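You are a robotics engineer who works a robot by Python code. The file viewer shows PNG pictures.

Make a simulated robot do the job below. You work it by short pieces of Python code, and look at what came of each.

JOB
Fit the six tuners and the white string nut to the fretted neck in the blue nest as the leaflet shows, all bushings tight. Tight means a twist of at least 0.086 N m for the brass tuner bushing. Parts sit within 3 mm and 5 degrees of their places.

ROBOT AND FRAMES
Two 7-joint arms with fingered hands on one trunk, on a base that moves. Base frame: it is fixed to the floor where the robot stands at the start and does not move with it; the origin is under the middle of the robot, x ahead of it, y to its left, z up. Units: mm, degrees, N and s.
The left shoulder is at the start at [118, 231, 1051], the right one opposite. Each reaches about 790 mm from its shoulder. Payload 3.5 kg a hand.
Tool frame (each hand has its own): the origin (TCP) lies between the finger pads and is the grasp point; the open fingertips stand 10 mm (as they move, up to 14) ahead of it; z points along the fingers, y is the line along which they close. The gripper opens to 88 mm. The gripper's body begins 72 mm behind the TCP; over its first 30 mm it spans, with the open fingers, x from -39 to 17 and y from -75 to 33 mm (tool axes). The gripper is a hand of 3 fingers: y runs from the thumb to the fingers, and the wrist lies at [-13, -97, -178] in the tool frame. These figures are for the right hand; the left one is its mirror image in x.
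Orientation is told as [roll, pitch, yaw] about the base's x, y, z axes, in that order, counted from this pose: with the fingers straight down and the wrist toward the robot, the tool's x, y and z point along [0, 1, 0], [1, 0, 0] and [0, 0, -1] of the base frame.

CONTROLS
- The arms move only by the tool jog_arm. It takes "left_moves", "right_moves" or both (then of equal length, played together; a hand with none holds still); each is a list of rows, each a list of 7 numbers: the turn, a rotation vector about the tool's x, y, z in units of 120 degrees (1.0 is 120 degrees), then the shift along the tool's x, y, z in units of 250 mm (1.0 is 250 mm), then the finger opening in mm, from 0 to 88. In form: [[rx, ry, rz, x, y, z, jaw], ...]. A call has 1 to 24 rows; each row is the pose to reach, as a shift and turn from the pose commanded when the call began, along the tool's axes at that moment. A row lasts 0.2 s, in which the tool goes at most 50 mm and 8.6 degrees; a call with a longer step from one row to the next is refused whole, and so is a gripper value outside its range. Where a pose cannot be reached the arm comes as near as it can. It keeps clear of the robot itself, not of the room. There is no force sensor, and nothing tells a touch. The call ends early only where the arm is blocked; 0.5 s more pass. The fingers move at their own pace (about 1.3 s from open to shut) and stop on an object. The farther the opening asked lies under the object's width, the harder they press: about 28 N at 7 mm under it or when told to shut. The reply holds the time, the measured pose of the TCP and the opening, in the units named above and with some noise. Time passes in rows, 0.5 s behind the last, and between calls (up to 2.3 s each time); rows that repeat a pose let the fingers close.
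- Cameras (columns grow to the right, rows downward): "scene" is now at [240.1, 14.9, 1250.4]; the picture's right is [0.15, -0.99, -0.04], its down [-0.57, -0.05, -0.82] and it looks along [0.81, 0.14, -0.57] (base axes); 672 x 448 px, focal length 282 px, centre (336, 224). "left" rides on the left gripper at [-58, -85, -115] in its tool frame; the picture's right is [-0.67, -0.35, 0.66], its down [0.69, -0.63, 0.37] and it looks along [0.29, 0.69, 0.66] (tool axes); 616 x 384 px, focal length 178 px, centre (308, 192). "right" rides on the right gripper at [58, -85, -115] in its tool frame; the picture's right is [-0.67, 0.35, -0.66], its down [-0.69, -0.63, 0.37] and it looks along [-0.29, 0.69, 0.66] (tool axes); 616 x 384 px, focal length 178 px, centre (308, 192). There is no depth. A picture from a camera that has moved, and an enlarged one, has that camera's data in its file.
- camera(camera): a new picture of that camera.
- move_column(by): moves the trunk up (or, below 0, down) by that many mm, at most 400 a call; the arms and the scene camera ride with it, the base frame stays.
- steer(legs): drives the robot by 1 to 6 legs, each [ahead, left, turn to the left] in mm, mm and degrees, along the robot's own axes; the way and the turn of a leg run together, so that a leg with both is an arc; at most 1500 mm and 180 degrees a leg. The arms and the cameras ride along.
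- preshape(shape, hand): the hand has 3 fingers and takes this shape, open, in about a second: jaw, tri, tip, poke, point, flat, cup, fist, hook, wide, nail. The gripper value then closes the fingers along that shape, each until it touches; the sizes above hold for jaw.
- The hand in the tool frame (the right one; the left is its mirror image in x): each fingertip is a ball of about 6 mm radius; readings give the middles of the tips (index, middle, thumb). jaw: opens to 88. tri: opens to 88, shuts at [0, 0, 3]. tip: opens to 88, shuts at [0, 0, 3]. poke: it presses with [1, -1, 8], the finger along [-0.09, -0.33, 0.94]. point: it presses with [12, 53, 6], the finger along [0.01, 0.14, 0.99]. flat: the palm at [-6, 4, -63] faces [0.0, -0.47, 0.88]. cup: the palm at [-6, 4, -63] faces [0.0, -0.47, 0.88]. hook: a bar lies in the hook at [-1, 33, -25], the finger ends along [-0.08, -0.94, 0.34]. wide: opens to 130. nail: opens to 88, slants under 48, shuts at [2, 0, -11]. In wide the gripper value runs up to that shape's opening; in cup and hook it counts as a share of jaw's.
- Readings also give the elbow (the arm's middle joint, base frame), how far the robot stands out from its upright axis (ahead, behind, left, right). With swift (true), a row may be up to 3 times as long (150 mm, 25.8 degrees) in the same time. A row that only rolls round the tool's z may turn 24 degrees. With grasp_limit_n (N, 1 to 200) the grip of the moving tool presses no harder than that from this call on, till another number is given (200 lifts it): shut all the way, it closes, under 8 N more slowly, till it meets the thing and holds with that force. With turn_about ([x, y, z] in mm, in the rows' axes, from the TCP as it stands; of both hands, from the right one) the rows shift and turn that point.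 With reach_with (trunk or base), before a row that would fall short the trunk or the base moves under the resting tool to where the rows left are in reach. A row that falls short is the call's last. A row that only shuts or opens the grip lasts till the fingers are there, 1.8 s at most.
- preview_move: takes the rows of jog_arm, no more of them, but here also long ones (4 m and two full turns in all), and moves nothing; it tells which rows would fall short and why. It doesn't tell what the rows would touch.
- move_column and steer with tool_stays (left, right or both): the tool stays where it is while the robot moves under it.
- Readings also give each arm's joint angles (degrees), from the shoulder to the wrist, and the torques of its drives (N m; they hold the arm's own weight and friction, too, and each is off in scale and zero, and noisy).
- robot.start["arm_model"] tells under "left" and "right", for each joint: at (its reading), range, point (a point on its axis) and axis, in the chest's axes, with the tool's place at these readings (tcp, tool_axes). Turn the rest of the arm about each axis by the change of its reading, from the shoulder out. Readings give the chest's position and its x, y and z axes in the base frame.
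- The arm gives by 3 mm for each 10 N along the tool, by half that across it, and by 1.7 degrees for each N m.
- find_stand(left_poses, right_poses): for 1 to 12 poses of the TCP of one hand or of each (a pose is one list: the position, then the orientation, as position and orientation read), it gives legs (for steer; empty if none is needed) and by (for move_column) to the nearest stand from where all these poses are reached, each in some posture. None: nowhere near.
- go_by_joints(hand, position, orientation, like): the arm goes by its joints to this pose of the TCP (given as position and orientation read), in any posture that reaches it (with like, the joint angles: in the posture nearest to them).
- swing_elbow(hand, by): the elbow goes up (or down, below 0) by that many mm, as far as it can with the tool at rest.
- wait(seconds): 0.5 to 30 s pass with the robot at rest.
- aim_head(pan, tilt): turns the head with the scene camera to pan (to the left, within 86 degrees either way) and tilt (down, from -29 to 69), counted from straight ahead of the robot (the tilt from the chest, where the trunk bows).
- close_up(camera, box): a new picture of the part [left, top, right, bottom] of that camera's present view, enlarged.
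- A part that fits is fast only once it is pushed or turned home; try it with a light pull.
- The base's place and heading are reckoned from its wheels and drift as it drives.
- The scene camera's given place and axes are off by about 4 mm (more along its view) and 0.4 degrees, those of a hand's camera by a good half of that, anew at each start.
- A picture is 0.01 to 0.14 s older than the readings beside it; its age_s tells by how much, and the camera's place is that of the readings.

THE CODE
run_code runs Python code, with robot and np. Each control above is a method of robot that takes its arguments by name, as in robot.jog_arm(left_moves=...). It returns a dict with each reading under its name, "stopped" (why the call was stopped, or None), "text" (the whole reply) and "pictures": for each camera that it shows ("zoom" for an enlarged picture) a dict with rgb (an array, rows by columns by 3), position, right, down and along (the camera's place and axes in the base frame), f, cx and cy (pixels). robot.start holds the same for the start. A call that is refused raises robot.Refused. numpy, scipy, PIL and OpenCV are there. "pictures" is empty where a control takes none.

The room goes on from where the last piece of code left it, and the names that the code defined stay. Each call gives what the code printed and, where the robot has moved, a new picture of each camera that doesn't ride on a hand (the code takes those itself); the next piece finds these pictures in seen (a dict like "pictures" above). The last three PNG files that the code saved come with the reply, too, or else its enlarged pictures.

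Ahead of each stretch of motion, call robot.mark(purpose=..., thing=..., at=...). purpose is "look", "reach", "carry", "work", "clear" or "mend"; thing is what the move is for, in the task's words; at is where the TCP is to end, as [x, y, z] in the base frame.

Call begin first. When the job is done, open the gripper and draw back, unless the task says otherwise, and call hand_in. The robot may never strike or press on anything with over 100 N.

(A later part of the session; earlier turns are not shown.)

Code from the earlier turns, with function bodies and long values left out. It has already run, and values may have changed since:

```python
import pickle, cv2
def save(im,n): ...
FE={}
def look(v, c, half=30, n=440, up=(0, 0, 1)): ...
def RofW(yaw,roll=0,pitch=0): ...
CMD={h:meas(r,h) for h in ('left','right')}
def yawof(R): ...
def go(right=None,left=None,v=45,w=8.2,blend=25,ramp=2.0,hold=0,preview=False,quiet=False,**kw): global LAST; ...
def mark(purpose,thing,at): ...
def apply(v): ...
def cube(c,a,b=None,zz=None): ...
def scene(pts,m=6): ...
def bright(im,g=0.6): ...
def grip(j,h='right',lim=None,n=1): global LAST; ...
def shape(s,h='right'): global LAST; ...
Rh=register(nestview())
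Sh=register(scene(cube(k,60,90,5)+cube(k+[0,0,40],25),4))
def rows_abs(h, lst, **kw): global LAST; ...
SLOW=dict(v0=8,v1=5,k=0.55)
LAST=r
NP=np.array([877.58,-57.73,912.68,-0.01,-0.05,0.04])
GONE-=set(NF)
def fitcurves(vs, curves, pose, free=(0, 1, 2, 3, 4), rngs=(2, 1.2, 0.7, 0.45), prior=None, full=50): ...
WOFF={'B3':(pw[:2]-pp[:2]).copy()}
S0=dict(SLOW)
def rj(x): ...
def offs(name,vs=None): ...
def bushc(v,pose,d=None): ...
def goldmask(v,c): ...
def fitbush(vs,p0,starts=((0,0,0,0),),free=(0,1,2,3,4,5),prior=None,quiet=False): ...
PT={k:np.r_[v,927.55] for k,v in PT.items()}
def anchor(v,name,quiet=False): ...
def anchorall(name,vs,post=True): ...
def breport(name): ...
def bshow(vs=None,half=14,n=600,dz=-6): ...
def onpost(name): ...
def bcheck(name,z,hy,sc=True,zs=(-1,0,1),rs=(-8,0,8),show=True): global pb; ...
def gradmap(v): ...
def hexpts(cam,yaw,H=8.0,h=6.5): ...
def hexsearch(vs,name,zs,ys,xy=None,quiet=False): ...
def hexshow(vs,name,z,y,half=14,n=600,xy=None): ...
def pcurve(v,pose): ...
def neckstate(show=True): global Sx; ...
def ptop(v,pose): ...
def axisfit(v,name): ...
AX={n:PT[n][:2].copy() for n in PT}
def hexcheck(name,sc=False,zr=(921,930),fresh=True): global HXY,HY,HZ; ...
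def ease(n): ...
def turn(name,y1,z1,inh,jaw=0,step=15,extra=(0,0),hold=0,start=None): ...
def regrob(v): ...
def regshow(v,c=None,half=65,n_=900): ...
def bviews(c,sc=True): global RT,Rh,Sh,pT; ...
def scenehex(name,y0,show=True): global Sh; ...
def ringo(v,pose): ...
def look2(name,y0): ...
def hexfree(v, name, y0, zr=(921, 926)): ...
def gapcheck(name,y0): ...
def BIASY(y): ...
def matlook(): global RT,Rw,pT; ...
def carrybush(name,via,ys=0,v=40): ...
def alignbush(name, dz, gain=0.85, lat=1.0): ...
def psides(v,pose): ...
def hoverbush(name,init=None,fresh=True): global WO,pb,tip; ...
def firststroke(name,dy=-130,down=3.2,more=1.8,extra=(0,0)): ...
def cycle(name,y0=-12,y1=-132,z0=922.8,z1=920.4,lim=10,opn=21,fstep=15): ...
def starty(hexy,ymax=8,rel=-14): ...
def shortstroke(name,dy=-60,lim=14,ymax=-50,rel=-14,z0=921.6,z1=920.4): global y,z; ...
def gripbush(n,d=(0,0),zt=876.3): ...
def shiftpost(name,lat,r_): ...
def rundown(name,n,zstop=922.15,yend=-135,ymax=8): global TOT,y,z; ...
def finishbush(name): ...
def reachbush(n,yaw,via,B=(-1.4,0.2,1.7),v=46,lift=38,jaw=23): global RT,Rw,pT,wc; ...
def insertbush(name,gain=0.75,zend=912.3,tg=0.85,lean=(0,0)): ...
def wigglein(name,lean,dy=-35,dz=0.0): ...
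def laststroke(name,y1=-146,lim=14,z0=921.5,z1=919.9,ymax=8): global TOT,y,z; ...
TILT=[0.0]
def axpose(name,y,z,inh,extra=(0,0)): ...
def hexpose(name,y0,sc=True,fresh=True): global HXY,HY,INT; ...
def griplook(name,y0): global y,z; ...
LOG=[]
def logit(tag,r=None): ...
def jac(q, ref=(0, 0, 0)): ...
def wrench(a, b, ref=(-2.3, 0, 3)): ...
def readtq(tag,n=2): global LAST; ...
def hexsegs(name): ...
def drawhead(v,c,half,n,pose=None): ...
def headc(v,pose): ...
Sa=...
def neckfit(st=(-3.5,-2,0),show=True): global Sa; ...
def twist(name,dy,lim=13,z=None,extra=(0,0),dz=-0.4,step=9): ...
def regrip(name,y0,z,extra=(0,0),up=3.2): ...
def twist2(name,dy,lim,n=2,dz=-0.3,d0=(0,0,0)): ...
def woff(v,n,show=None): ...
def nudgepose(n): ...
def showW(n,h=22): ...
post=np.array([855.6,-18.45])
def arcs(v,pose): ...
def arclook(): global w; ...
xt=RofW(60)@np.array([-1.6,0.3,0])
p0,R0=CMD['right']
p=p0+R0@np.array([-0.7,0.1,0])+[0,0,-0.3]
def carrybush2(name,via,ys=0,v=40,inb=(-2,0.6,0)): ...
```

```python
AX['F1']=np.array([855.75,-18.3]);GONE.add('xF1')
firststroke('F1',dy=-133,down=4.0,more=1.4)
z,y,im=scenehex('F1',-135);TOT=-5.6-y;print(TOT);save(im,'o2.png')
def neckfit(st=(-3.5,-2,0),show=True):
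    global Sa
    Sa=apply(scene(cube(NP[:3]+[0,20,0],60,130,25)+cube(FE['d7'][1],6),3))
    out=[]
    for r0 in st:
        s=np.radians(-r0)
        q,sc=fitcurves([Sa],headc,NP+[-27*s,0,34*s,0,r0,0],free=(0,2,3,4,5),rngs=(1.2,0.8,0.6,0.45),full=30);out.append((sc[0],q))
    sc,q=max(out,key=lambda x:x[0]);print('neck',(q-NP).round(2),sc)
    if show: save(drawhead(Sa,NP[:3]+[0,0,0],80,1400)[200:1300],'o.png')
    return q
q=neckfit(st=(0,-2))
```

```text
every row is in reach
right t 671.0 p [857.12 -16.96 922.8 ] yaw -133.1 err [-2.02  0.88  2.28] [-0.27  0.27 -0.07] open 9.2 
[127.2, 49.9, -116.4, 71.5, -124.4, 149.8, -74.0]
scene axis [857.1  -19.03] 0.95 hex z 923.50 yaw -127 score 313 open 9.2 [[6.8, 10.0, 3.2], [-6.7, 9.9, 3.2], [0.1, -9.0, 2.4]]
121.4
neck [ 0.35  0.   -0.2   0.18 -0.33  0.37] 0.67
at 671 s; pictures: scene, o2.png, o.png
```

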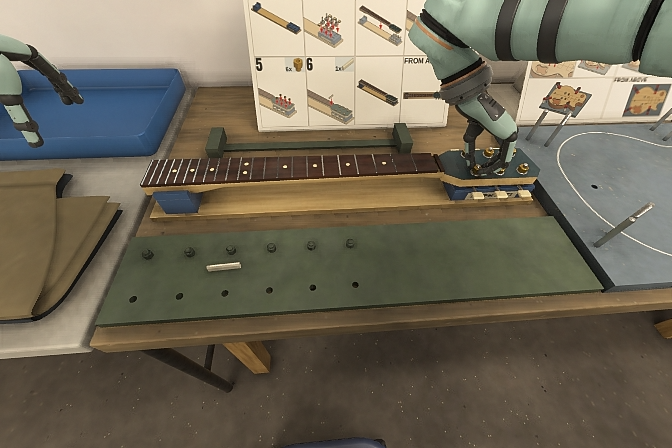

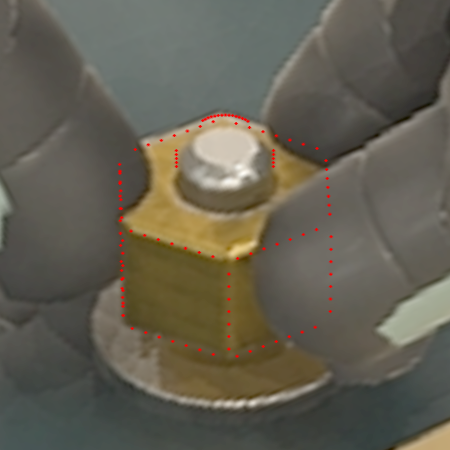

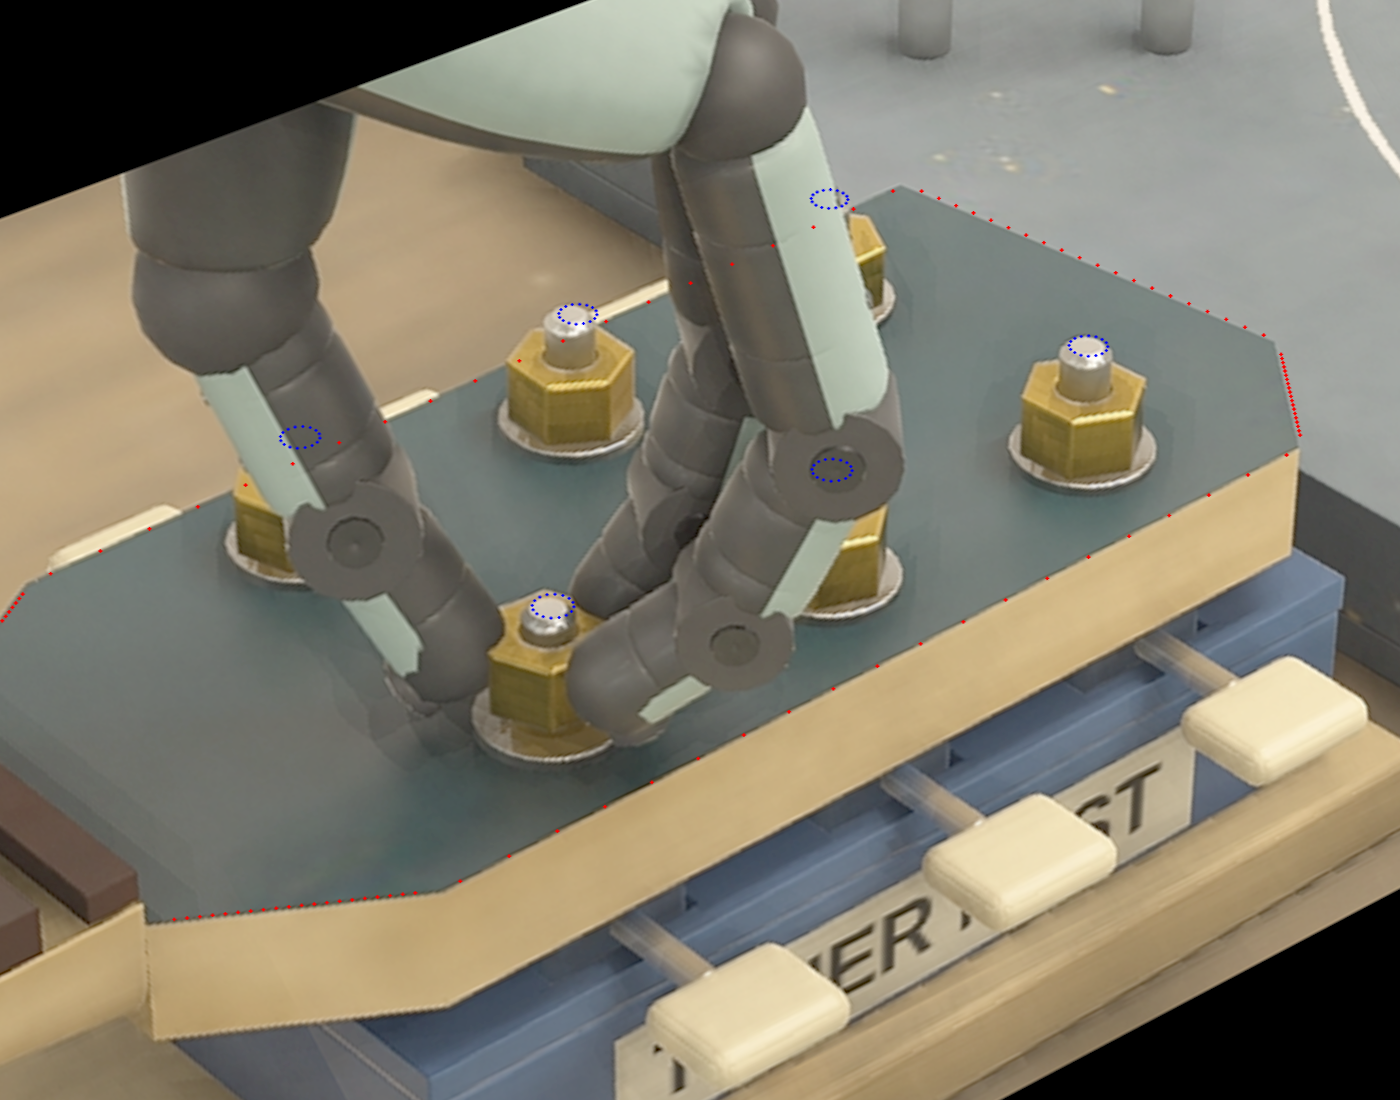

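```python
def axisfit(v,name):
    out=[]
    for d in ((0,0),(0.8,0),(-0.8,0),(0,0.8),(0,-0.8)):
        q,sc=fitcurves([v],ptop,np.r_[AX[name]+d,927.55,0,0,0],free=(0,1),rngs=(0.9,0.6,0.4),full=40);out.append((sc[0]-0.12*np.linalg.norm(q[:2]-AX[name]),q))
    sc,q=max(out,key=lambda x:x[0]);return q[:2],sc
def rundown2(name,n,zstop=921.9,yend=-137,ymax=6,lim=8,tstop=975):
    global z,y,TOT
    ims=[]
    for k in range(n):
        if z<zstop: print('near the seat');break
        y0=starty(y,ymax,rel=-3);z0=max(z-2.2,920.8);zp=z;yp=y
        cycle(name,y0=y0,y1=yend,z0=z0,z1=z0-1.5,lim=lim,opn=20);logit(name+' run')
        z,y,im=scenehex(name,yend+5);ims.append(im);rel=y-yend;t=(yp-y0+30)%60-30+y0-y;TOT+=t
        print('  stroke from',y0,'rel',rel,'turned',t,'total',TOT)
        if not(-24<rel<20) or z>zp+0.3 or z<zp-1.0 or LAST['right_opening']<2.5: print('look');break
        if TOT>tstop: break
    if ims:
        while len(ims)%4: ims.append(ims[-1]*0)
        save(cv2.resize(np.vstack([np.hstack(ims[i:i+4]) for i in range(0,len(ims),4)]),None,fx=0.8,fy=0.8,interpolation=cv2.INTER_AREA),'o.png')
z,y,im=scenehex('F1',-135)
z=924.5;inh=np.array([-0.4,0.9])
rundown2('F1',2)
```

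```text
scene axis [856.   -18.19] 0.8869401073534023 hex z 924.50 yaw -127 score 314 open 9.2 [[6.8, 10.0, 3.2], [-6.7, 9.9, 3.2], [0.1, -9.0, 2.4]]
right t 677.4 p [855.83 -18.74 924.5 ] yaw -137.2 err [-2.95 -0.06  3.7 ] [-0.49  0.09 -0.15] open 6.9 
scene axis [856.81 -18.49] 0.8702903049832789 hex z 923.75 yaw -125 score 333 open 6.9 [[6.4, 8.8, 3.8], [-7.2, 8.6, 3.1], [-1.1, -9.7, 1.7]]
  stroke from -4.0 rel 12.0 turned 118.0 total 239.4
right t 683.7 p [856.58 -15.74 921.8 ] yaw -137.2 err [-2.21  2.94  1.75] [-0.22 -0.2  -0.15] open 1.8 
scene axis [856.22 -18.67] 0.6980374771869324 hex z 925.10 yaw -117 score 20 open 1.8 [[7.4, 5.0, 2.9], [-6.6, 3.6, 3.5], [0.3, -5.3, 0.5]]
  stroke from -2.0 rel 20.0 turned 112.0 total 351.4
look
at 684 s; pictures: scene, o.png
```

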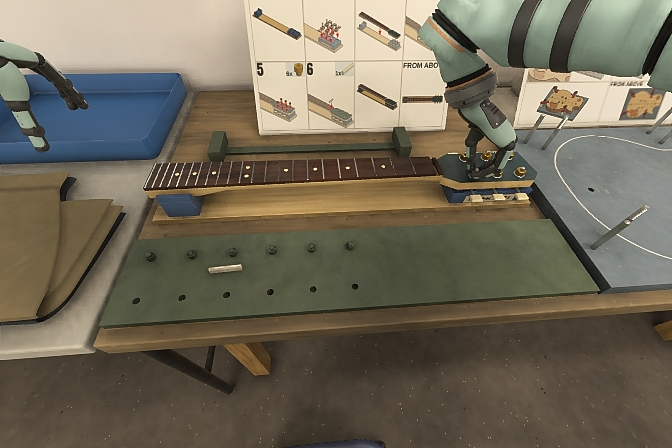

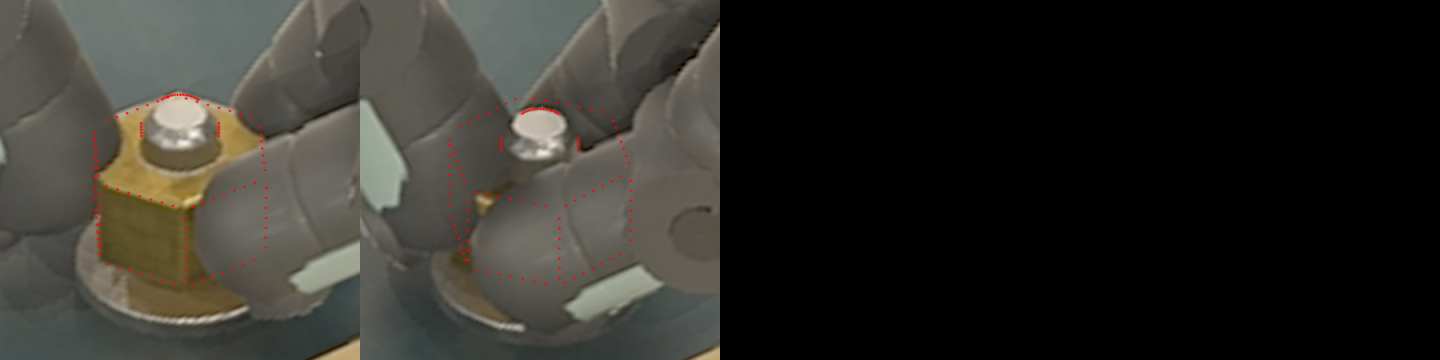

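```python
grip(21);z,y,im=scenehex('F1',-125);save(im,'o2.png');q=neckfit(st=(0,-2),show=False)
```

```text
right t 685.1 p [858.1 -18.4 922.2] yaw -137.1 err [-0.68  0.28  2.15] [-0.15 -0.28 -0.05] open 22.9 
[[7.9, 16.5, 3.5], [-7.9, 17.2, 3.1], [-0.4, -16.3, 1.6]]
scene axis [856.29 -18.39] 0.8544541981088517 hex z 923.85 yaw -142 score 854 open 22.9 [[7.9, 16.5, 3.5], [-7.9, 17.2, 3.1], [-0.4, -16.3, 1.6]]
neck [ 0.21  0.   -0.12  0.16 -0.36  0.36] 0.66
at 685 s; pictures: scene, o2.png
```

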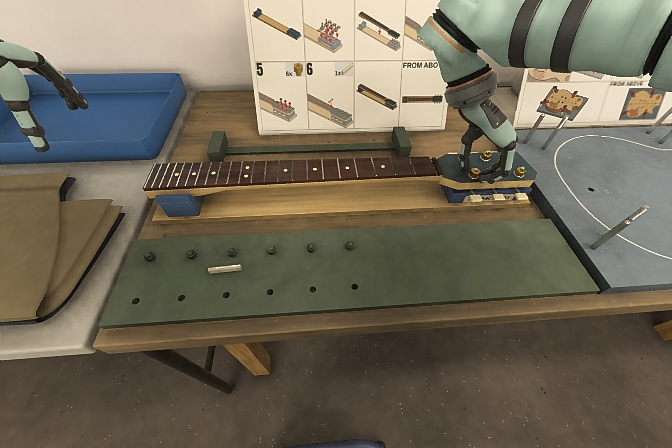

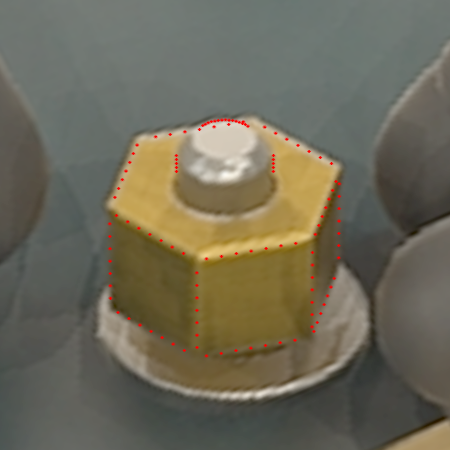

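```python
TOT=376.;AX['F1']=np.array([855.8,-18.3]);inh=np.array([0.,0.])
p0,R0=CMD['right'];pe,Re=axpose('F1',-22,921.4,inh)
mark('reach','brass tuner bushing',pe)
go(right=[(p0+[0,0,16],-125,24),(pe+[0,0,22],-80,40)],v=30,blend=8,ramp=0.6)
shape('tip')
go(right=[(pe+[0,0,20],-35,24),(pe,-22,21)],v=25,blend=8,ramp=0.6)
F=hexpose('F1',-142)
save(np.hstack([bright(look(v,np.r_[PT['F1'][:2],925],36,750)['rgb'],0.6) for v in (Sh,Rh)]),'o2.png')
```

```text
right t 687.2 p [854.79 -18.12 945.7 ] yaw -79.8 err [-2.41  0.84  2.3 ] [-0.08 -0.12  0.25] open 39.8 
right t 688.1 p [856.83 -18.14 946.  ] yaw -80.0 err [-0.37  0.82  2.6 ] [-0.08 -0.12  0.05] open 77.6 
right t 690.5 p [855.75 -18.85 922.8 ] yaw -21.9 err [-1.45  0.11  1.4 ] [-0.11  0.26  0.15] open 21.9 
reg 0 [ 0.59  0.61  0.83  0.05 -0.02 -0.11] [0.17 0.2  0.23]
bias [[-0.69, 0.53, 2.23], [-0.06, 0.24, 0.04]]
scene axis [857.96 -19.66] yaw -143.0 score 266
right axis [857.08 -19.51] yaw -141.0 score 1100
tcp [856.51 -18.43 923.63] hand yaw -22.0 axis (z 919.5) in tool [-0.78  0.94  4.13] open 21.9 [[0.6, 14.5, 2.9], [-7.0, -2.9, -39.4], [0.1, -17.1, 2.1]]
at 690 s; pictures: scene, o.png, o2.png
```

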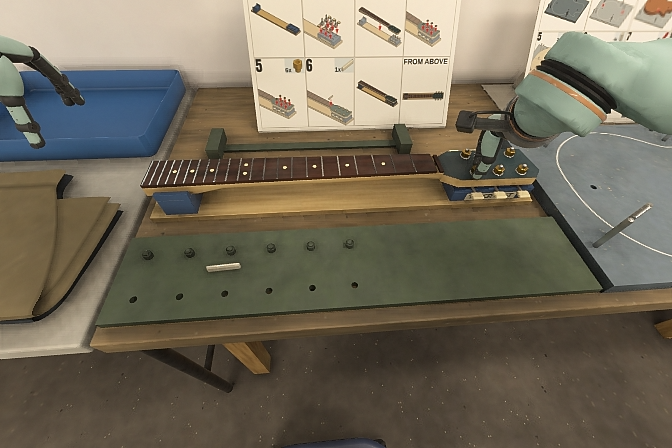

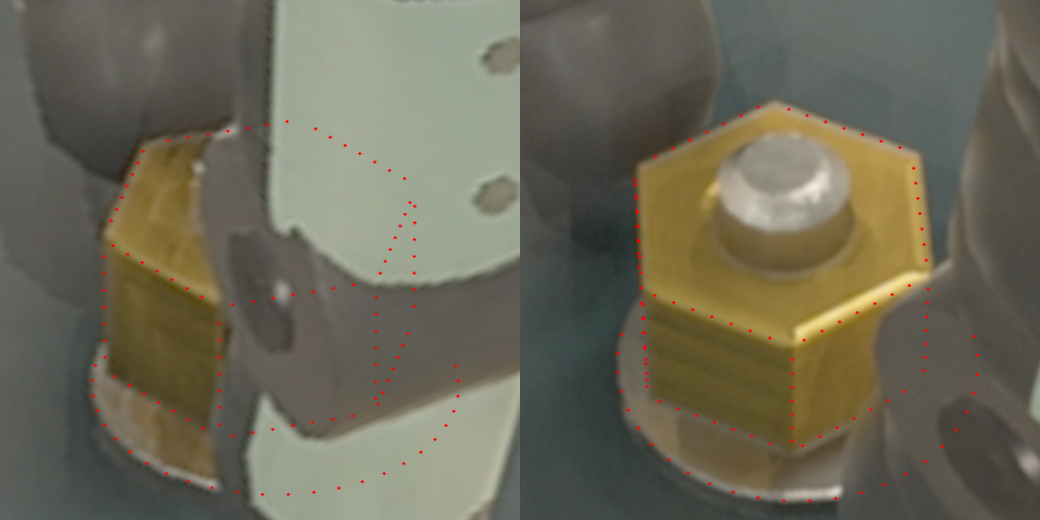

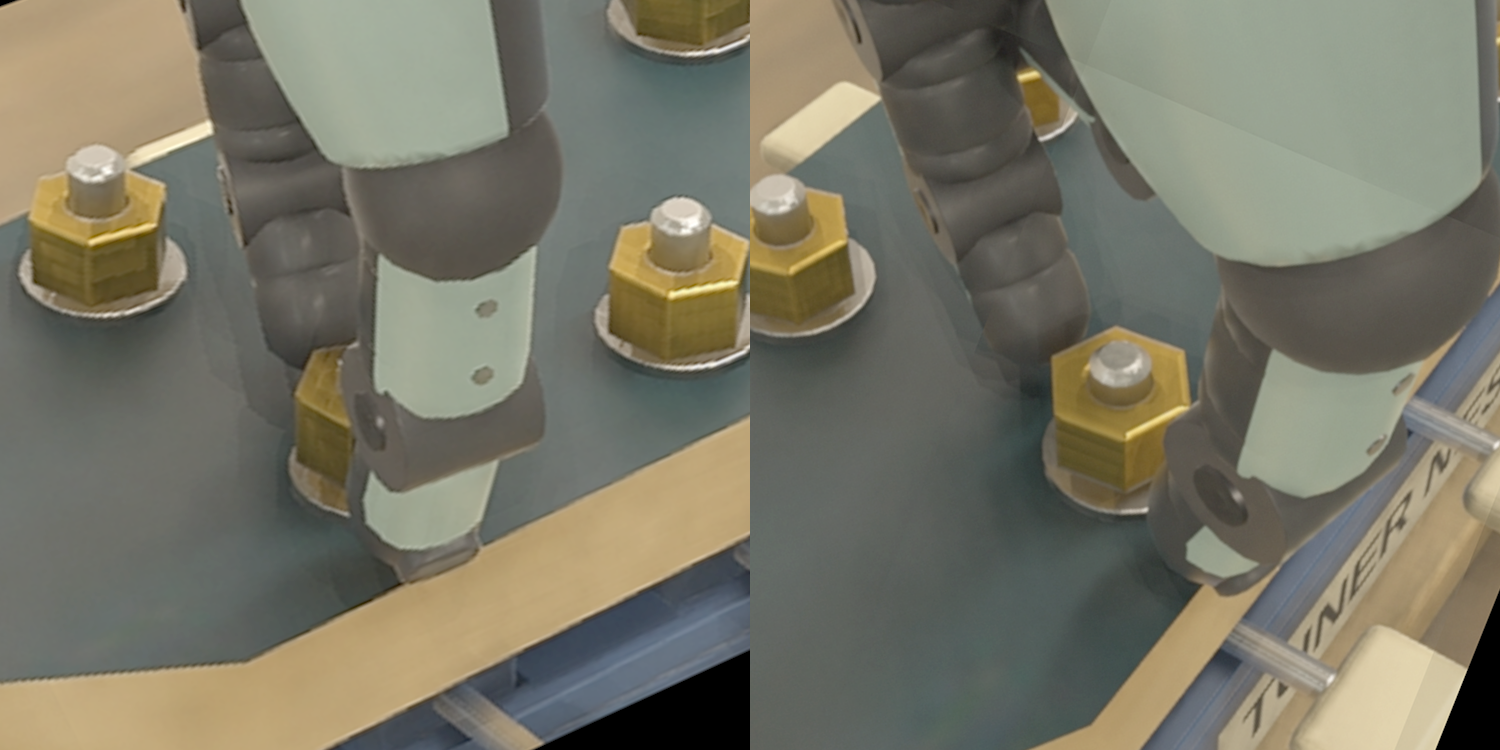

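```python
inh=np.array([0.1,-0.5])
p0,R0=CMD['right']
rows=[(p0,R0,0)]+turn('F1',-137,920.2,inh,jaw=0,step=15)
mark('work','brass tuner bushing',rows[-1][0]);rows_abs('right',rows,grasp_limit_n=10);logit('F1 tip run')
griplook('F1',-135);TOT+=-22-y;print(TOT,LAST['right_joint torques'])
```

```text
right t 693.7 p [855.42 -18.2  922.4 ] yaw -137.2 err [-2.05  1.07  2.2 ] [-0.15 -0.14 -0.15] open 9.0 
scene axis [856.19 -18.11] 0.9476639867835059 hex z 923.40 yaw -133 score 475 open 9.0 [[1.2, 8.4, 3.3], [-6.6, -1.4, -49.7], [0.6, -10.8, 2.3]]
reg 0 [-1.94 -1.1  -0.46 -0.01  0.   -0.15] [0.12 0.18 0.2 ]
bias [[-2.36, -0.06, 1.69], [-0.15, -0.14, -0.3]]
tcp [855.11 -19.33 921.89] yaw -137.30 axis in tool [-0.3  -1.21  2.39] torques [18.03, 2.44, 5.56, -2.83, -0.31, -0.21, 0.05]
487.0 [18.03, 2.44, 5.56, -2.83, -0.31, -0.21, 0.05]
at 694 s; pictures: scene, o.png
```

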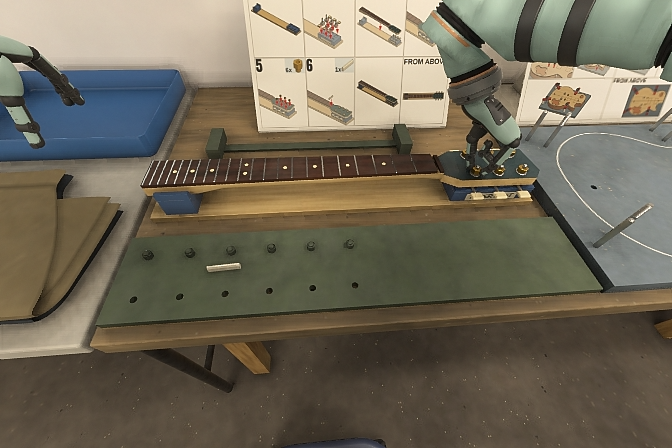

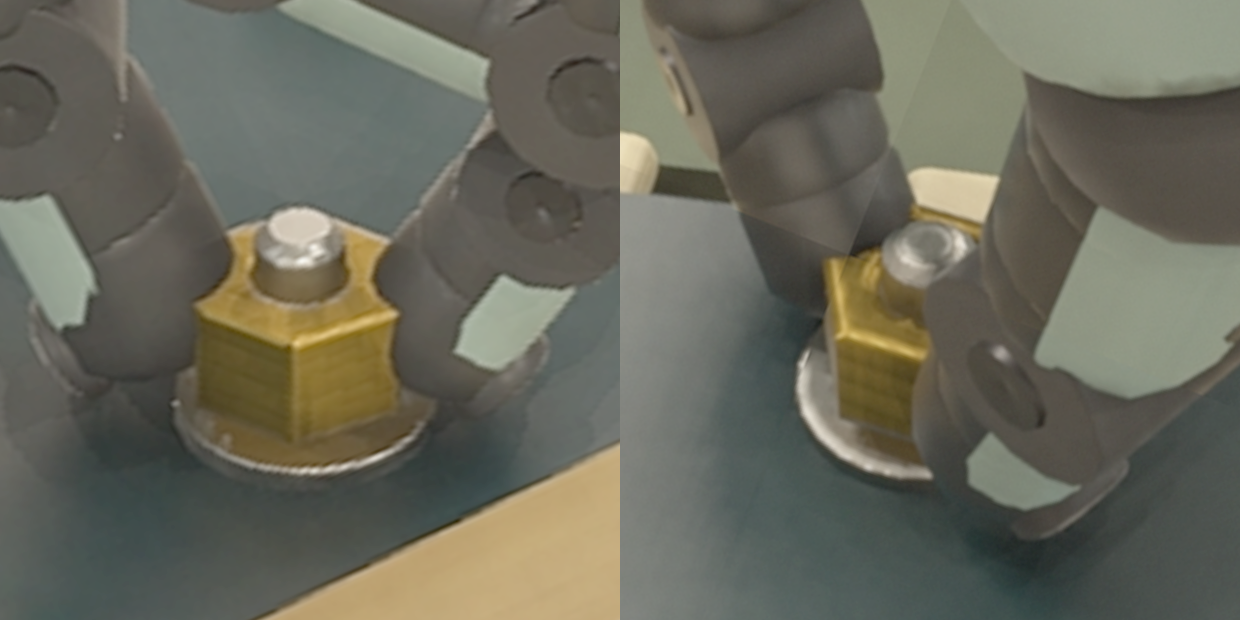

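```python
inh=np.array([0.2,-0.9])
def rundown3(name,n,zstop=921.9,yend=-137,ymax=6,lim=10,tstop=975):
    global z,y,TOT
    ims=[]
    for k in range(n):
        if z<zstop: print('near the seat');break
        y0=starty(y,ymax,rel=0);z0=max(z-2.4,920.6);zp=z;yp=y
        cycle(name,y0=y0,y1=yend,z0=z0,z1=max(z0-1.0,919.9),lim=lim,opn=21);logit(name+' run')
        z,y,im=scenehex(name,yend+5);ims.append(im);rel=y-yend;t=(yp-y0+30)%60-30+y0-y;TOT+=t
        print('  stroke from',y0,'rel',rel,'turned',t,'total',TOT,LAST['right_joint torques'])
        if not(-12<rel<12) or z>zp+0.3 or z<zp-1.0 or LAST['right_opening']<6: print('look');break
        if TOT>tstop: break
    if ims:
        while len(ims)%4: ims.append(ims[-1]*0)
        save(cv2.resize(np.vstack([np.hstack(ims[i:i+4]) for i in range(0,len(ims),4)]),None,fx=0.8,fy=0.8,interpolation=cv2.INTER_AREA),'o.png')
rundown3('F1',4,tstop=940)
```

```text
right t 699.8 p [855.06 -18.47 922.7 ] yaw -137.4 err [-2.04  0.99  2.7 ] [-0.15 -0.14 -0.45] open 8.7 
scene axis [856.26 -18.28] 0.9445231641824089 hex z 923.20 yaw -133 score 382 open 8.7 [[1.2, 8.4, 3.3], [-6.6, -1.4, -49.7], [-0.9, -10.8, 2.2]]
  stroke from -13.0 rel 4.0 turned 120.0 total 607.0 [17.68, 2.8, 5.29, -2.99, -0.63, -0.46, 0.1]
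right t 705.7 p [854.76 -19.04 921.9 ] yaw -137.1 err [-2.34  0.43  2.  ] [-0.14  0.15 -0.05] open 9.1 
scene axis [856.12 -18.01] 0.9478876212871008 hex z 922.80 yaw -133 score 370 open 9.1 [[1.2, 8.4, 3.3], [-7.0, -0.9, -48.8], [-0.2, -13.1, 2.2]]
  stroke from -13.0 rel 4.0 turned 120.0 total 727.0 [17.65, 1.57, 5.51, -2.88, -0.23, -0.16, 0.0]
right t 711.8 p [855.67 -18.97 923.2 ] yaw -137.2 err [-1.44  0.5   3.3 ] [-0.06  0.21 -0.15] open 10.7 
scene axis [856.55 -18.11] 0.8968993549246614 hex z 922.40 yaw -127 score 435 open 10.7 [[1.2, 8.4, 3.3], [-6.9, -2.2, -49.6], [-0.2, -13.1, 2.2]]
  stroke from -13.0 rel 10.0 turned 114.0 total 841.0 [19.09, 2.64, 5.59, -2.92, -0.53, -0.38, 0.05]
right t 718.7 p [855.49 -19.11 923.  ] yaw -137.2 err [-1.62  0.36  3.1 ] [ 0.08  0.21 -0.25] open 7.0 
scene axis [856.65 -18.03] 0.8130802952742278 hex z 922.10 yaw -127 score 361 open 7.0 [[0.8, 8.2, 3.0], [-6.9, -2.2, -49.6], [-1.0, -12.5, 2.0]]
  stroke from -7.0 rel 10.0 turned 120.0 total 961.0 [19.55, 1.88, 5.5, -3.52, -0.73, -0.47, 0.07]
at 719 s; pictures: scene, o.png
```

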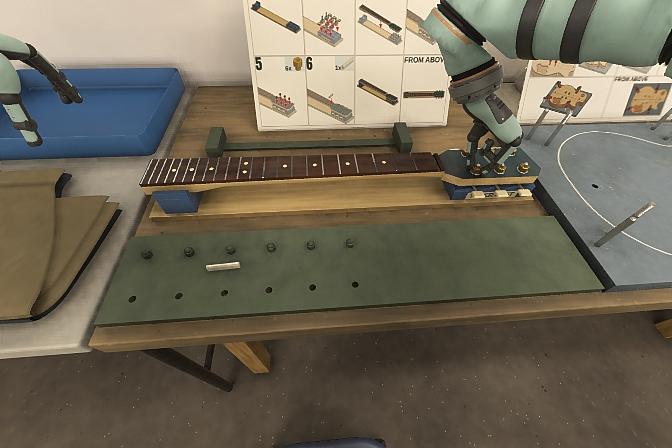

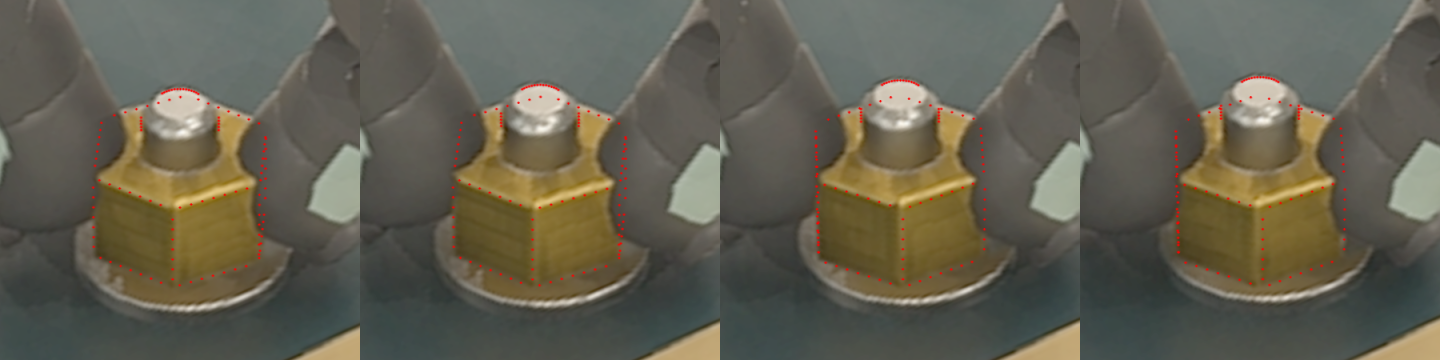

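```python
AX['F1']=np.array([855.9,-18.1])
def stroke(name,y1,lim=11,z0=920.3,z1=919.3,ymax=6,rel=0,fstep=14):
    global z,y,TOT
    yp=y;y0=starty(y,ymax,rel=rel);cycle(name,y0=y0,y1=y1,z0=z0,z1=z1,lim=lim,fstep=fstep);logit(name+' stroke')
    griplook(name,y1+12);t=(yp-y0+30)%60-30+y0-y;TOT+=t
    print('from',y0,'rel',y-y1,'turned',t,'total',TOT)
stroke('F1',-130)
```

```text
right t 725.4 p [855.35 -16.79 924.9 ] yaw -130.7 err [-1.88  2.57  5.6 ] [-0.27 -0.16 -0.65] open 8.8 
scene axis [855.85 -17.95] 0.16126992753570085 hex z 921.70 yaw -123 score 462 open 8.8 [[0.7, 5.9, 1.9], [-6.9, -2.2, -49.6], [0.2, -5.0, -0.4]]
reg 0 [-1.24 -1.24  0.18  0.05 -0.01  0.07] [0.13 0.18 0.2 ]
bias [[-2.69, 0.66, 5.62], [-0.22, -0.17, -0.58]]
tcp [854.54 -18.7  924.92] yaw -130.58 axis in tool [ 0.62 -1.34  5.42] torques [11.82, 0.87, 3.28, -1.58, 0.19, -0.06, -0.04]
from -7.0 rel 7.0 turned 116.0 total 1077.0
at 725 s; pictures: scene, o.png
```

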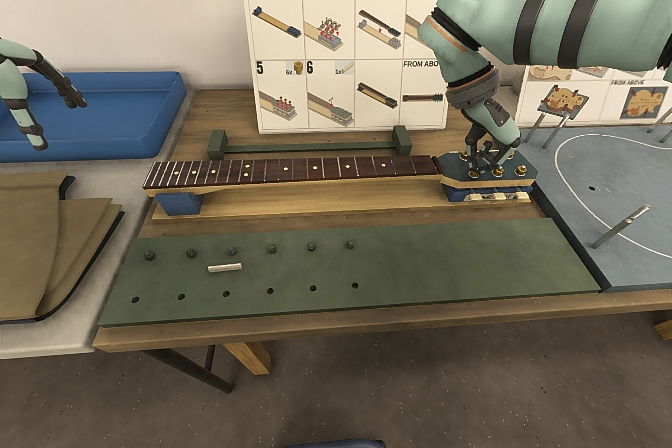

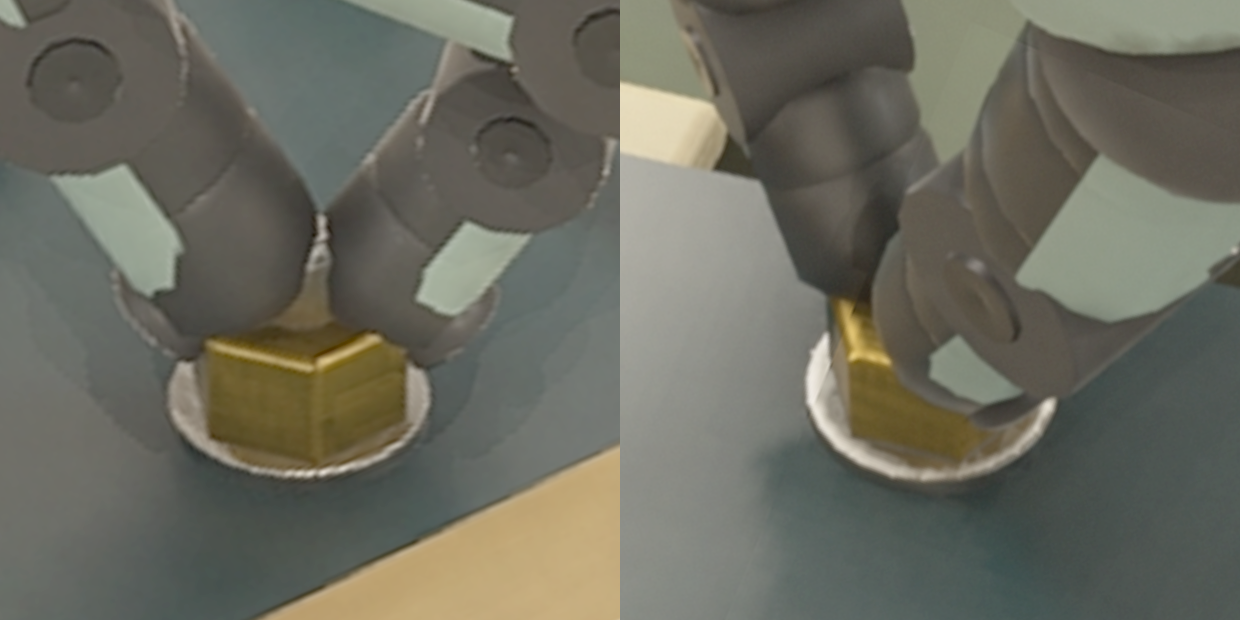

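```python
TILT[0]=-2.0;inh=np.array([0.2,-0.9])
regrip('F1',-63,919.8,up=4.0)
logit('F1 free');F=hexpose('F1',-123);print(LAST['right_joint torques'])
```

```text
right t 727.1 p [857.24 -18.67 923.3 ] yaw -63.1 err [-0.56  0.93  3.5 ] [ 0.05 -0.09 -0.05] open 22.9 
reg 0 [ 0.07 -0.43 -0.47 -0.03  0.02  0.05] [0.18 0.14 0.19]
bias [[-0.16, -0.02, 2.45], [0.02, -0.07, 0.0]]
scene axis [855.59 -17.62] yaw -120.5 score 475
right axis [855.6  -17.96] yaw -119.0 score 730
tcp [857.64 -19.62 922.25] hand yaw -63.0 axis (z 919.5) in tool [-1.06 -2.5   2.66] open 22.9 [[-0.2, 16.6, 2.5], [-7.7, -3.3, -40.2], [-0.1, -16.9, 2.7]]
[14.33, 0.61, 5.75, -2.29, -0.35, 0.12, 0.06]
at 727 s; pictures: scene, o.png
```

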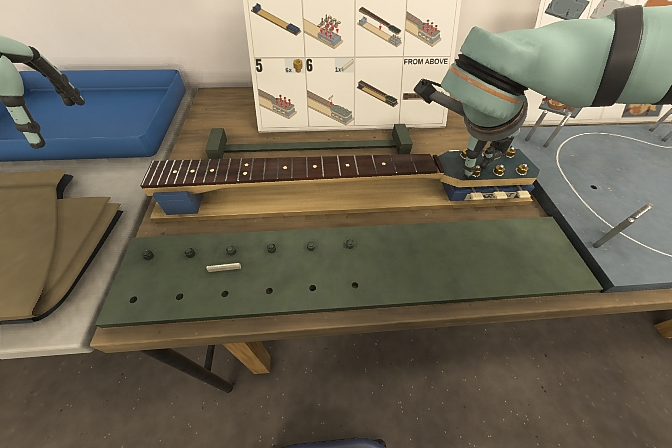

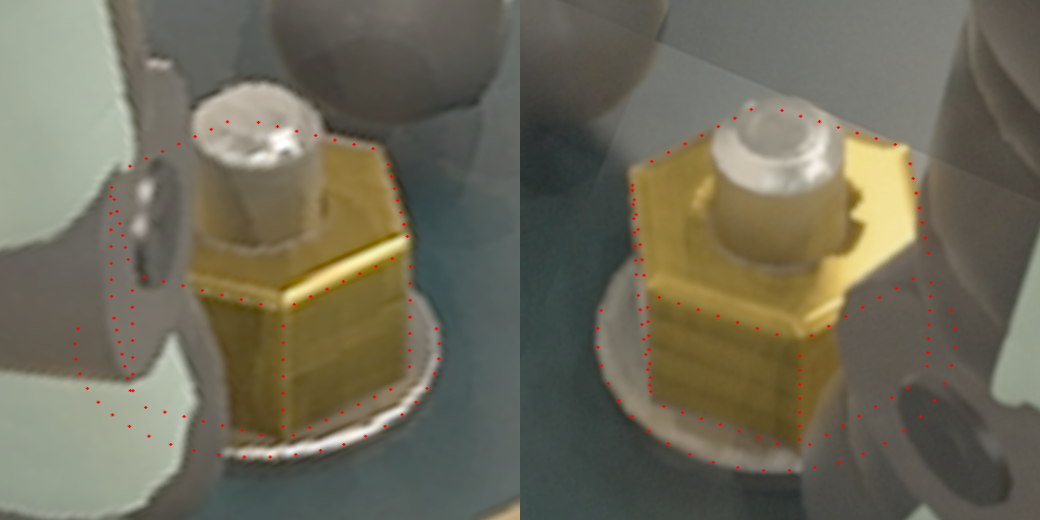

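```python
AX['F1']=np.array([855.65,-17.95])
p0,R0=CMD['right'];p1=p0+R0@np.array([-1.2,-1.5,0]);p1[2]=p0[2]
mark('work','brass tuner bushing',p1)
rows_abs('right',[(p1,R0,21),(p1,R0,0)],grasp_limit_n=10);logit('F1 grip')
print(wrench(LOG[-1:],LOG[-2:-1])[0].round(3))
griplook('F1',-120)
```

```text
right t 728.8 p [855.58 -17.97 922.  ] yaw -63.2 err [-0.47  0.84  2.2 ] [ 0.13 -0.04 -0.15] open 10.5 
[ 0.201  0.162 -0.928  0.001  0.001 -0.08 ]
scene axis [856.23 -17.92] 0.39048786094143084 hex z 921.90 yaw -115 score 283 open 10.5 [[0.9, 9.5, 2.6], [-7.5, -2.7, -44.1], [-1.0, -10.2, 2.0]]
reg 0 [-0.58 -1.33 -0.09 -0.04  0.   -0.01] [0.18 0.15 0.2 ]
bias [[-0.42, -0.07, 1.79], [0.09, -0.04, -0.16]]
tcp [855.64 -18.88 921.59] yaw -63.16 axis in tool [ 0.43 -0.89  2.06] torques [14.91, 0.92, 5.96, -2.35, -0.48, 0.0, 0.01]
at 729 s; pictures: scene, o.png
```

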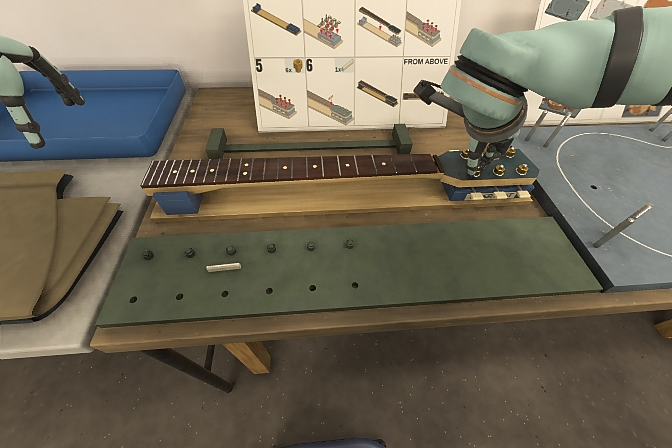

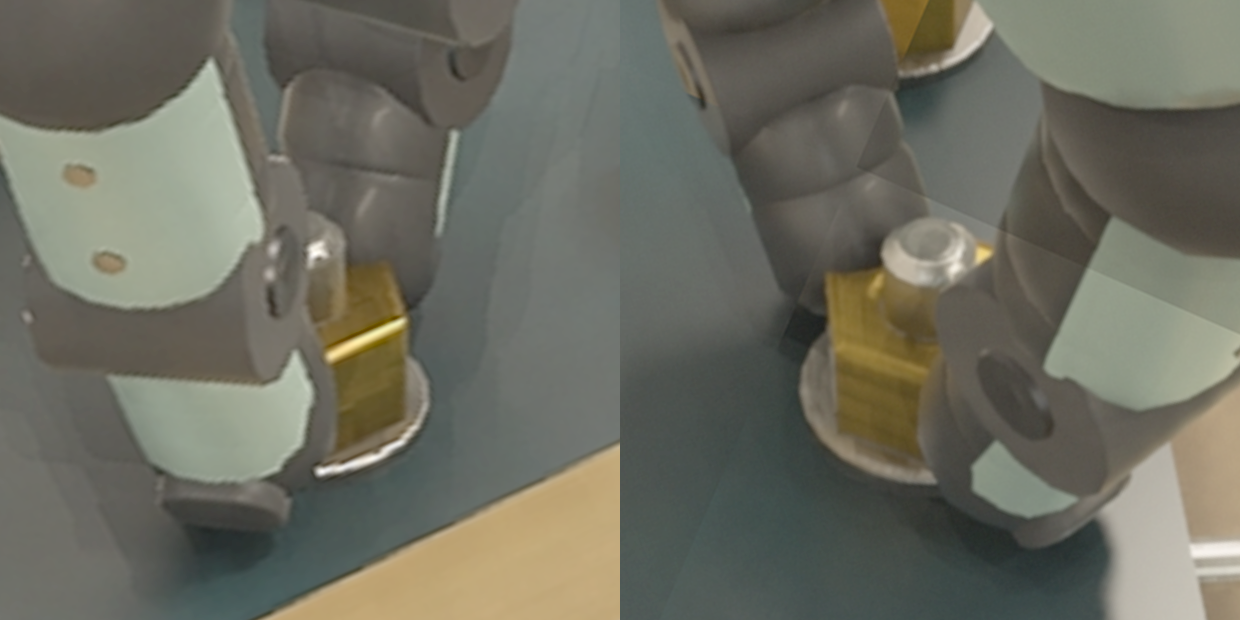

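```python
def twist3(name,dy,dz=0.0,n=3,lim=None,d=(0,0)):
    p0,R0=CMD['right'];y0=yawof(R0);e=p0-axpose(name,y0,p0[2],inh)[0];rows=[]
    for k in range(1,n+1):
        p,R=axpose(name,y0+dy*k/n,p0[2]+dz*min(1,1.5*k/n),inh);rows.append((p+e+np.r_[d,0]*k/n,R,0))
    mark('work','brass tuner bushing',rows[-1][0])
    r=rows_abs('right',rows,**({} if lim is None else dict(grasp_limit_n=lim)));logit(name+' twist');return r
def mz(es): return np.mean([(e['t'][6]+0.2*e['t'][5])/0.98 for e in es])
print([ (e['tag'],round(mz([e]),3)) for e in LOG[-32:]])
twist3('F1',-32,-1.5,n=4);print('mz',mz(LOG[-1:]))
griplook('F1',-140)
```

```text
[('F3 grip', 0.01), ('F3 twist', 0.073), ('F3 twist', 0.035), ('F3 twist', 0.094), ('F3 twist', 0.035), ('F3 free', -0.006), ('F3 free', 0.035), ('F3 free', -0.01), ('F3 grip', 0.018), ('F3 twist', 0.12), ('F3 twist', 0.018), ('F3 free2', 0.0), ('F3 free2', -0.029), ('F3 twist', 0.147), ('F3 twist', 0.278), ('F3 twist', 0.024), ('F3 free3', 0.022), ('B2g', 0.135), ('B2 free', 0.051), ('B2 twist', 0.108), ('B2 free', -0.039), ('B2 twist', 0.247), ('F1 run', -0.049), ('F1 run', -0.004), ('F1 tip run', 0.008), ('F1 run', 0.008), ('F1 run', -0.033), ('F1 run', -0.027), ('F1 run', -0.024), ('F1 stroke', -0.053), ('F1 free', 0.086), ('F1 grip', 0.01)]
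right t 730.6 p [854.23 -17.31 921.1 ] yaw -94.7 err [-1.54  1.47  2.8 ] [ 0.1  -0.01  0.35] open 8.7 
mz -0.05714285714285715
scene axis [855.94 -17.73] 0.756413159826752 hex z 921.50 yaw -139 score 250 open 8.7 [[1.5, 5.8, 1.4], [-6.8, -0.8, -48.6], [-0.9, -8.8, 0.9]]
reg 0 [-0.62 -1.17  0.14 -0.06  0.   -0.15] [0.16 0.15 0.15]
bias [[-1.87, -0.57, 2.98], [0.04, -0.01, 0.2]]
tcp [853.89 -19.36 921.28] yaw -94.80 axis in tool [ 1.63 -1.61  1.72] torques [11.53, 1.04, 3.64, -1.19, 0.32, -0.08, -0.04]
at 732 s; pictures: scene, o.png
```

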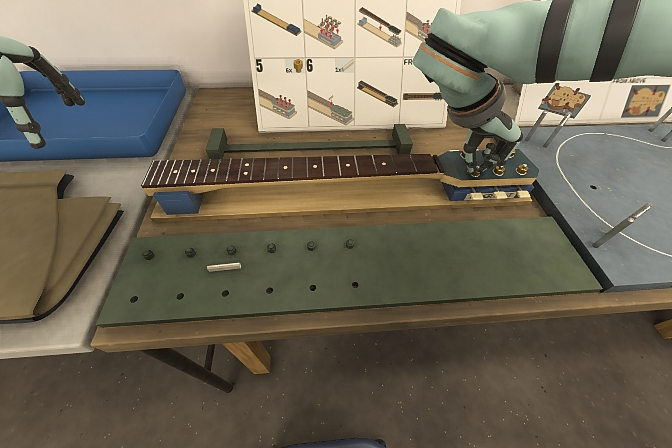

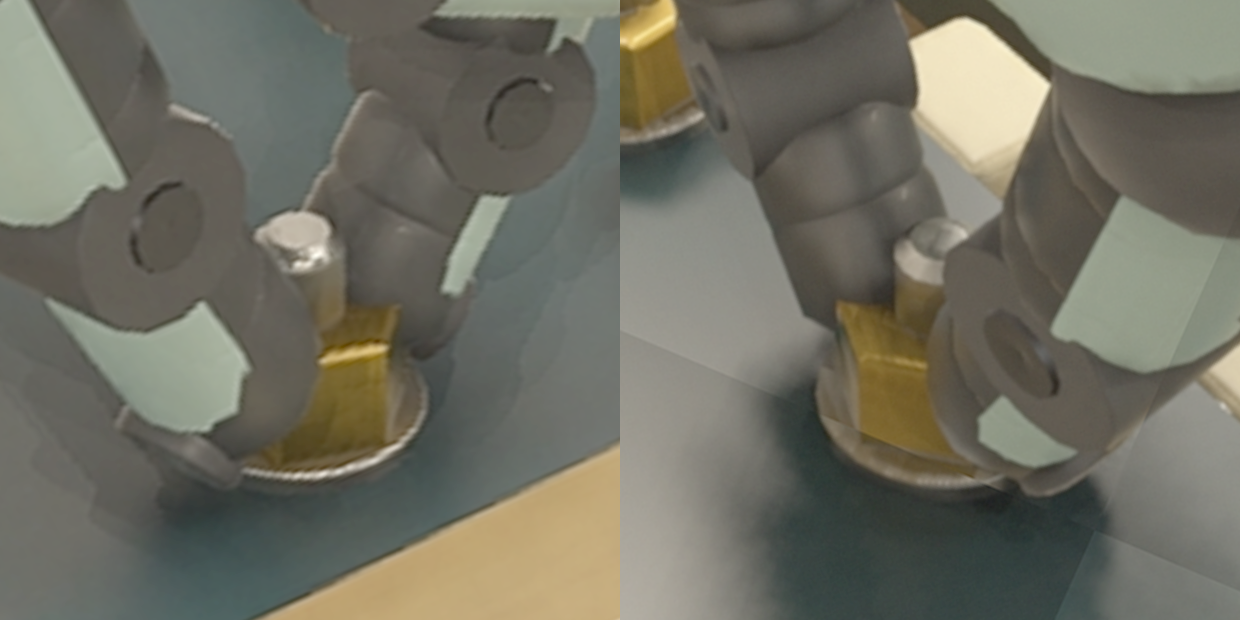

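```python
fr=[e for e in LOG if 'free' in e['tag']]
print([(round(yawof(e['R'])),e['t'].tolist()) for e in fr])
fr95=[e for e in fr if abs(yawof(e['R'])+100)<12]
print(wrench(LOG[-1:],fr95,ref=(0.3,-1,2))[0].round(3))
p0,R0=CMD['right'];p1=p0+[0.7,0.3,1.9]
rows_abs('right',[(p1,R0,0)]);logit('F1 twist');print(wrench(LOG[-1:],fr95,ref=(0.3,-1,2))[0].round(3))
griplook('F1',-140)
```

```text
[(-95, [14.84, 0.78, 5.94, -2.58, -0.38, 0.09, 0.03]), (-95, [15.19, 0.36, 5.57, -2.48, -0.33, 0.05, -0.03]), (-130, [16.51, 0.85, 4.34, -3.39, -0.2, 0.07, -0.02]), (-130, [17.02, 1.19, 4.8, -3.06, -0.25, 0.07, 0.02]), (-111, [15.84, 0.57, 5.32, -2.99, -0.21, 0.1, -0.03]), (-109, [16.09, 0.5, 5.15, -2.71, -0.18, 0.15, -0.03]), (-109, [15.25, 1.0, 5.53, -2.77, -0.25, 0.06, -0.04]), (-145, [16.72, 0.84, 4.76, -3.23, -0.2, 0.11, 0.0]), (-101, [17.73, 1.15, 5.15, -2.57, -0.19, 0.2, 0.01]), (-98, [16.24, 1.26, 4.94, -2.92, -0.27, 0.01, -0.04]), (-63, [14.33, 0.61, 5.75, -2.29, -0.35, 0.12, 0.06])]
[ 0.544 -0.209 10.256  0.001  0.002  0.051]
right t 733.2 p [856.93 -18.12 920.6 ] yaw -94.7 err [0.46 0.37 0.4 ] [0.11 0.09 0.35] open 8.4 
[-1.039  1.277 -0.003 -0.002  0.003  0.006]
scene axis [855.9  -17.59] 0.7573952553755778 hex z 921.50 yaw -139 score 211 open 8.4 [[1.5, 5.8, 1.4], [-6.4, -1.6, -49.0], [-0.9, -8.8, 0.9]]
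reg 0 [-1.96 -0.29  0.27 -0.04  0.02 -0.15] [0.16 0.15 0.15]
bias [[-1.56, -0.96, 1.26], [0.07, 0.12, 0.2]]
tcp [854.91 -19.44 921.46] yaw -94.80 axis in tool [ 0.62 -1.62  1.9 ] torques [15.77, 0.89, 4.8, -2.19, -0.27, 0.32, -0.03]
at 733 s; pictures: scene, o.png
```

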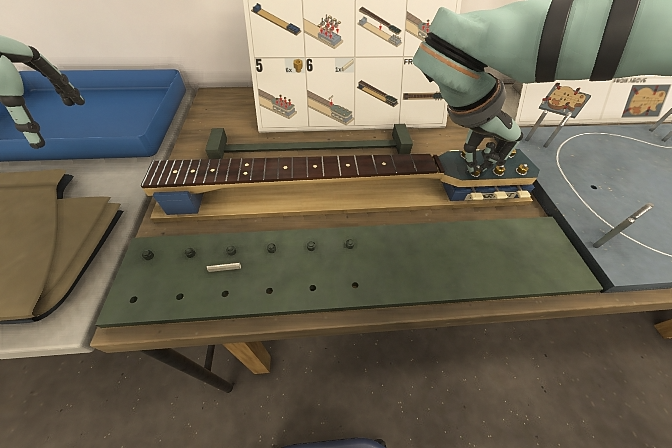

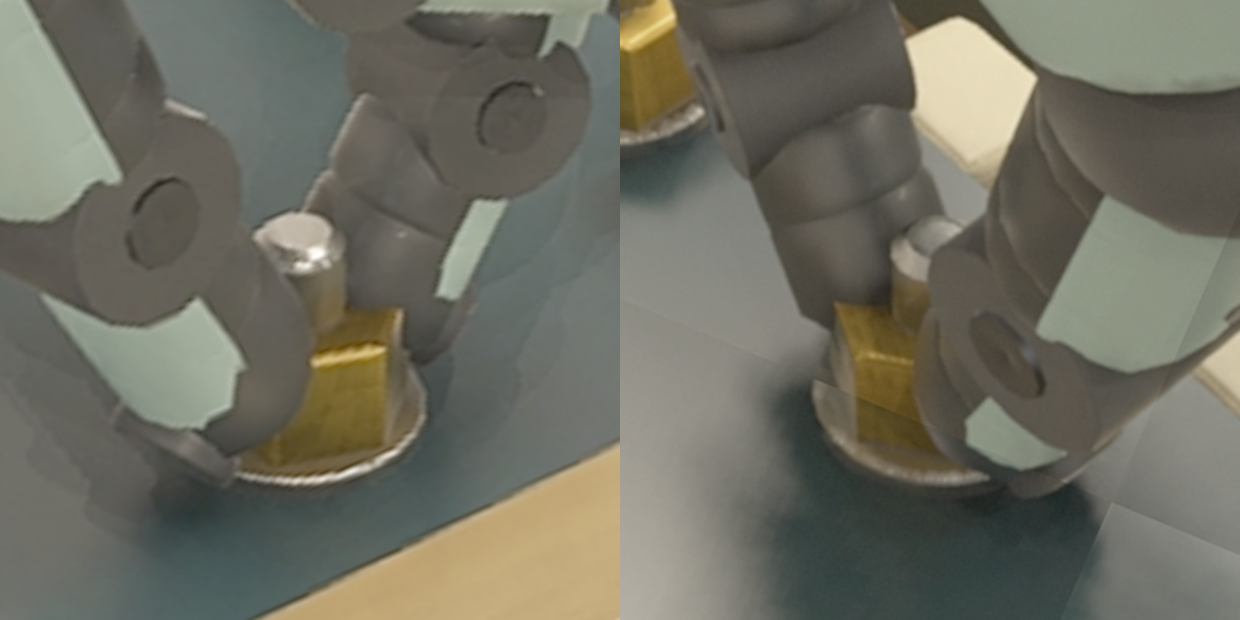

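```python
def FREE(y):
    ys=np.array([yawof(e['R']) for e in LOG if 'free' in e['tag']]);T=np.array([e['t'] for e in LOG if 'free' in e['tag']])
    A=np.c_[np.ones(len(ys)),(ys+105)/30];c=np.linalg.solve(A.T@A+np.diag([0,1.0]),A.T@T);t=c[0]+c[1]*(y+105)/30;t[6]=T[:,6].mean();t[5]=T[:,5].mean()
    return [dict(t=t)]
def wr(es,ref=(0.3,-1,2)): return wrench(es,FREE(yawof(es[0]['R'])),ref=ref)[0].round(3)
twist3('F1',-22,0,n=3);print(wr(LOG[-1:]))
griplook('F1',-155)
```

```text
right t 735.0 p [856.64 -17.66 920.8 ] yaw -116.8 err [0.33 0.66 0.6 ] [-0.09  0.05  0.25] open 7.2 
[ 0.592  0.004 -1.251  0.002 -0.    -0.054]
scene axis [855.98 -17.81] 0.697273229611503 hex z 921.35 yaw -151 score 198 open 7.2 [[1.8, 6.1, 2.9], [-6.4, -1.6, -49.0], [-1.8, -7.3, 0.6]]
reg 0 [-1.94 -1.13 -0.17 -0.11 -0.01 -0.12] [0.14 0.16 0.17]
bias [[-2.13, -0.34, 1.08], [-0.2, 0.04, 0.13]]
tcp [854.18 -18.66 921.28] yaw -116.87 axis in tool [ 0.99 -1.37  1.73] torques [17.09, 1.79, 5.23, -2.97, -0.34, -0.05, -0.02]
at 735 s; pictures: scene, o.png
```

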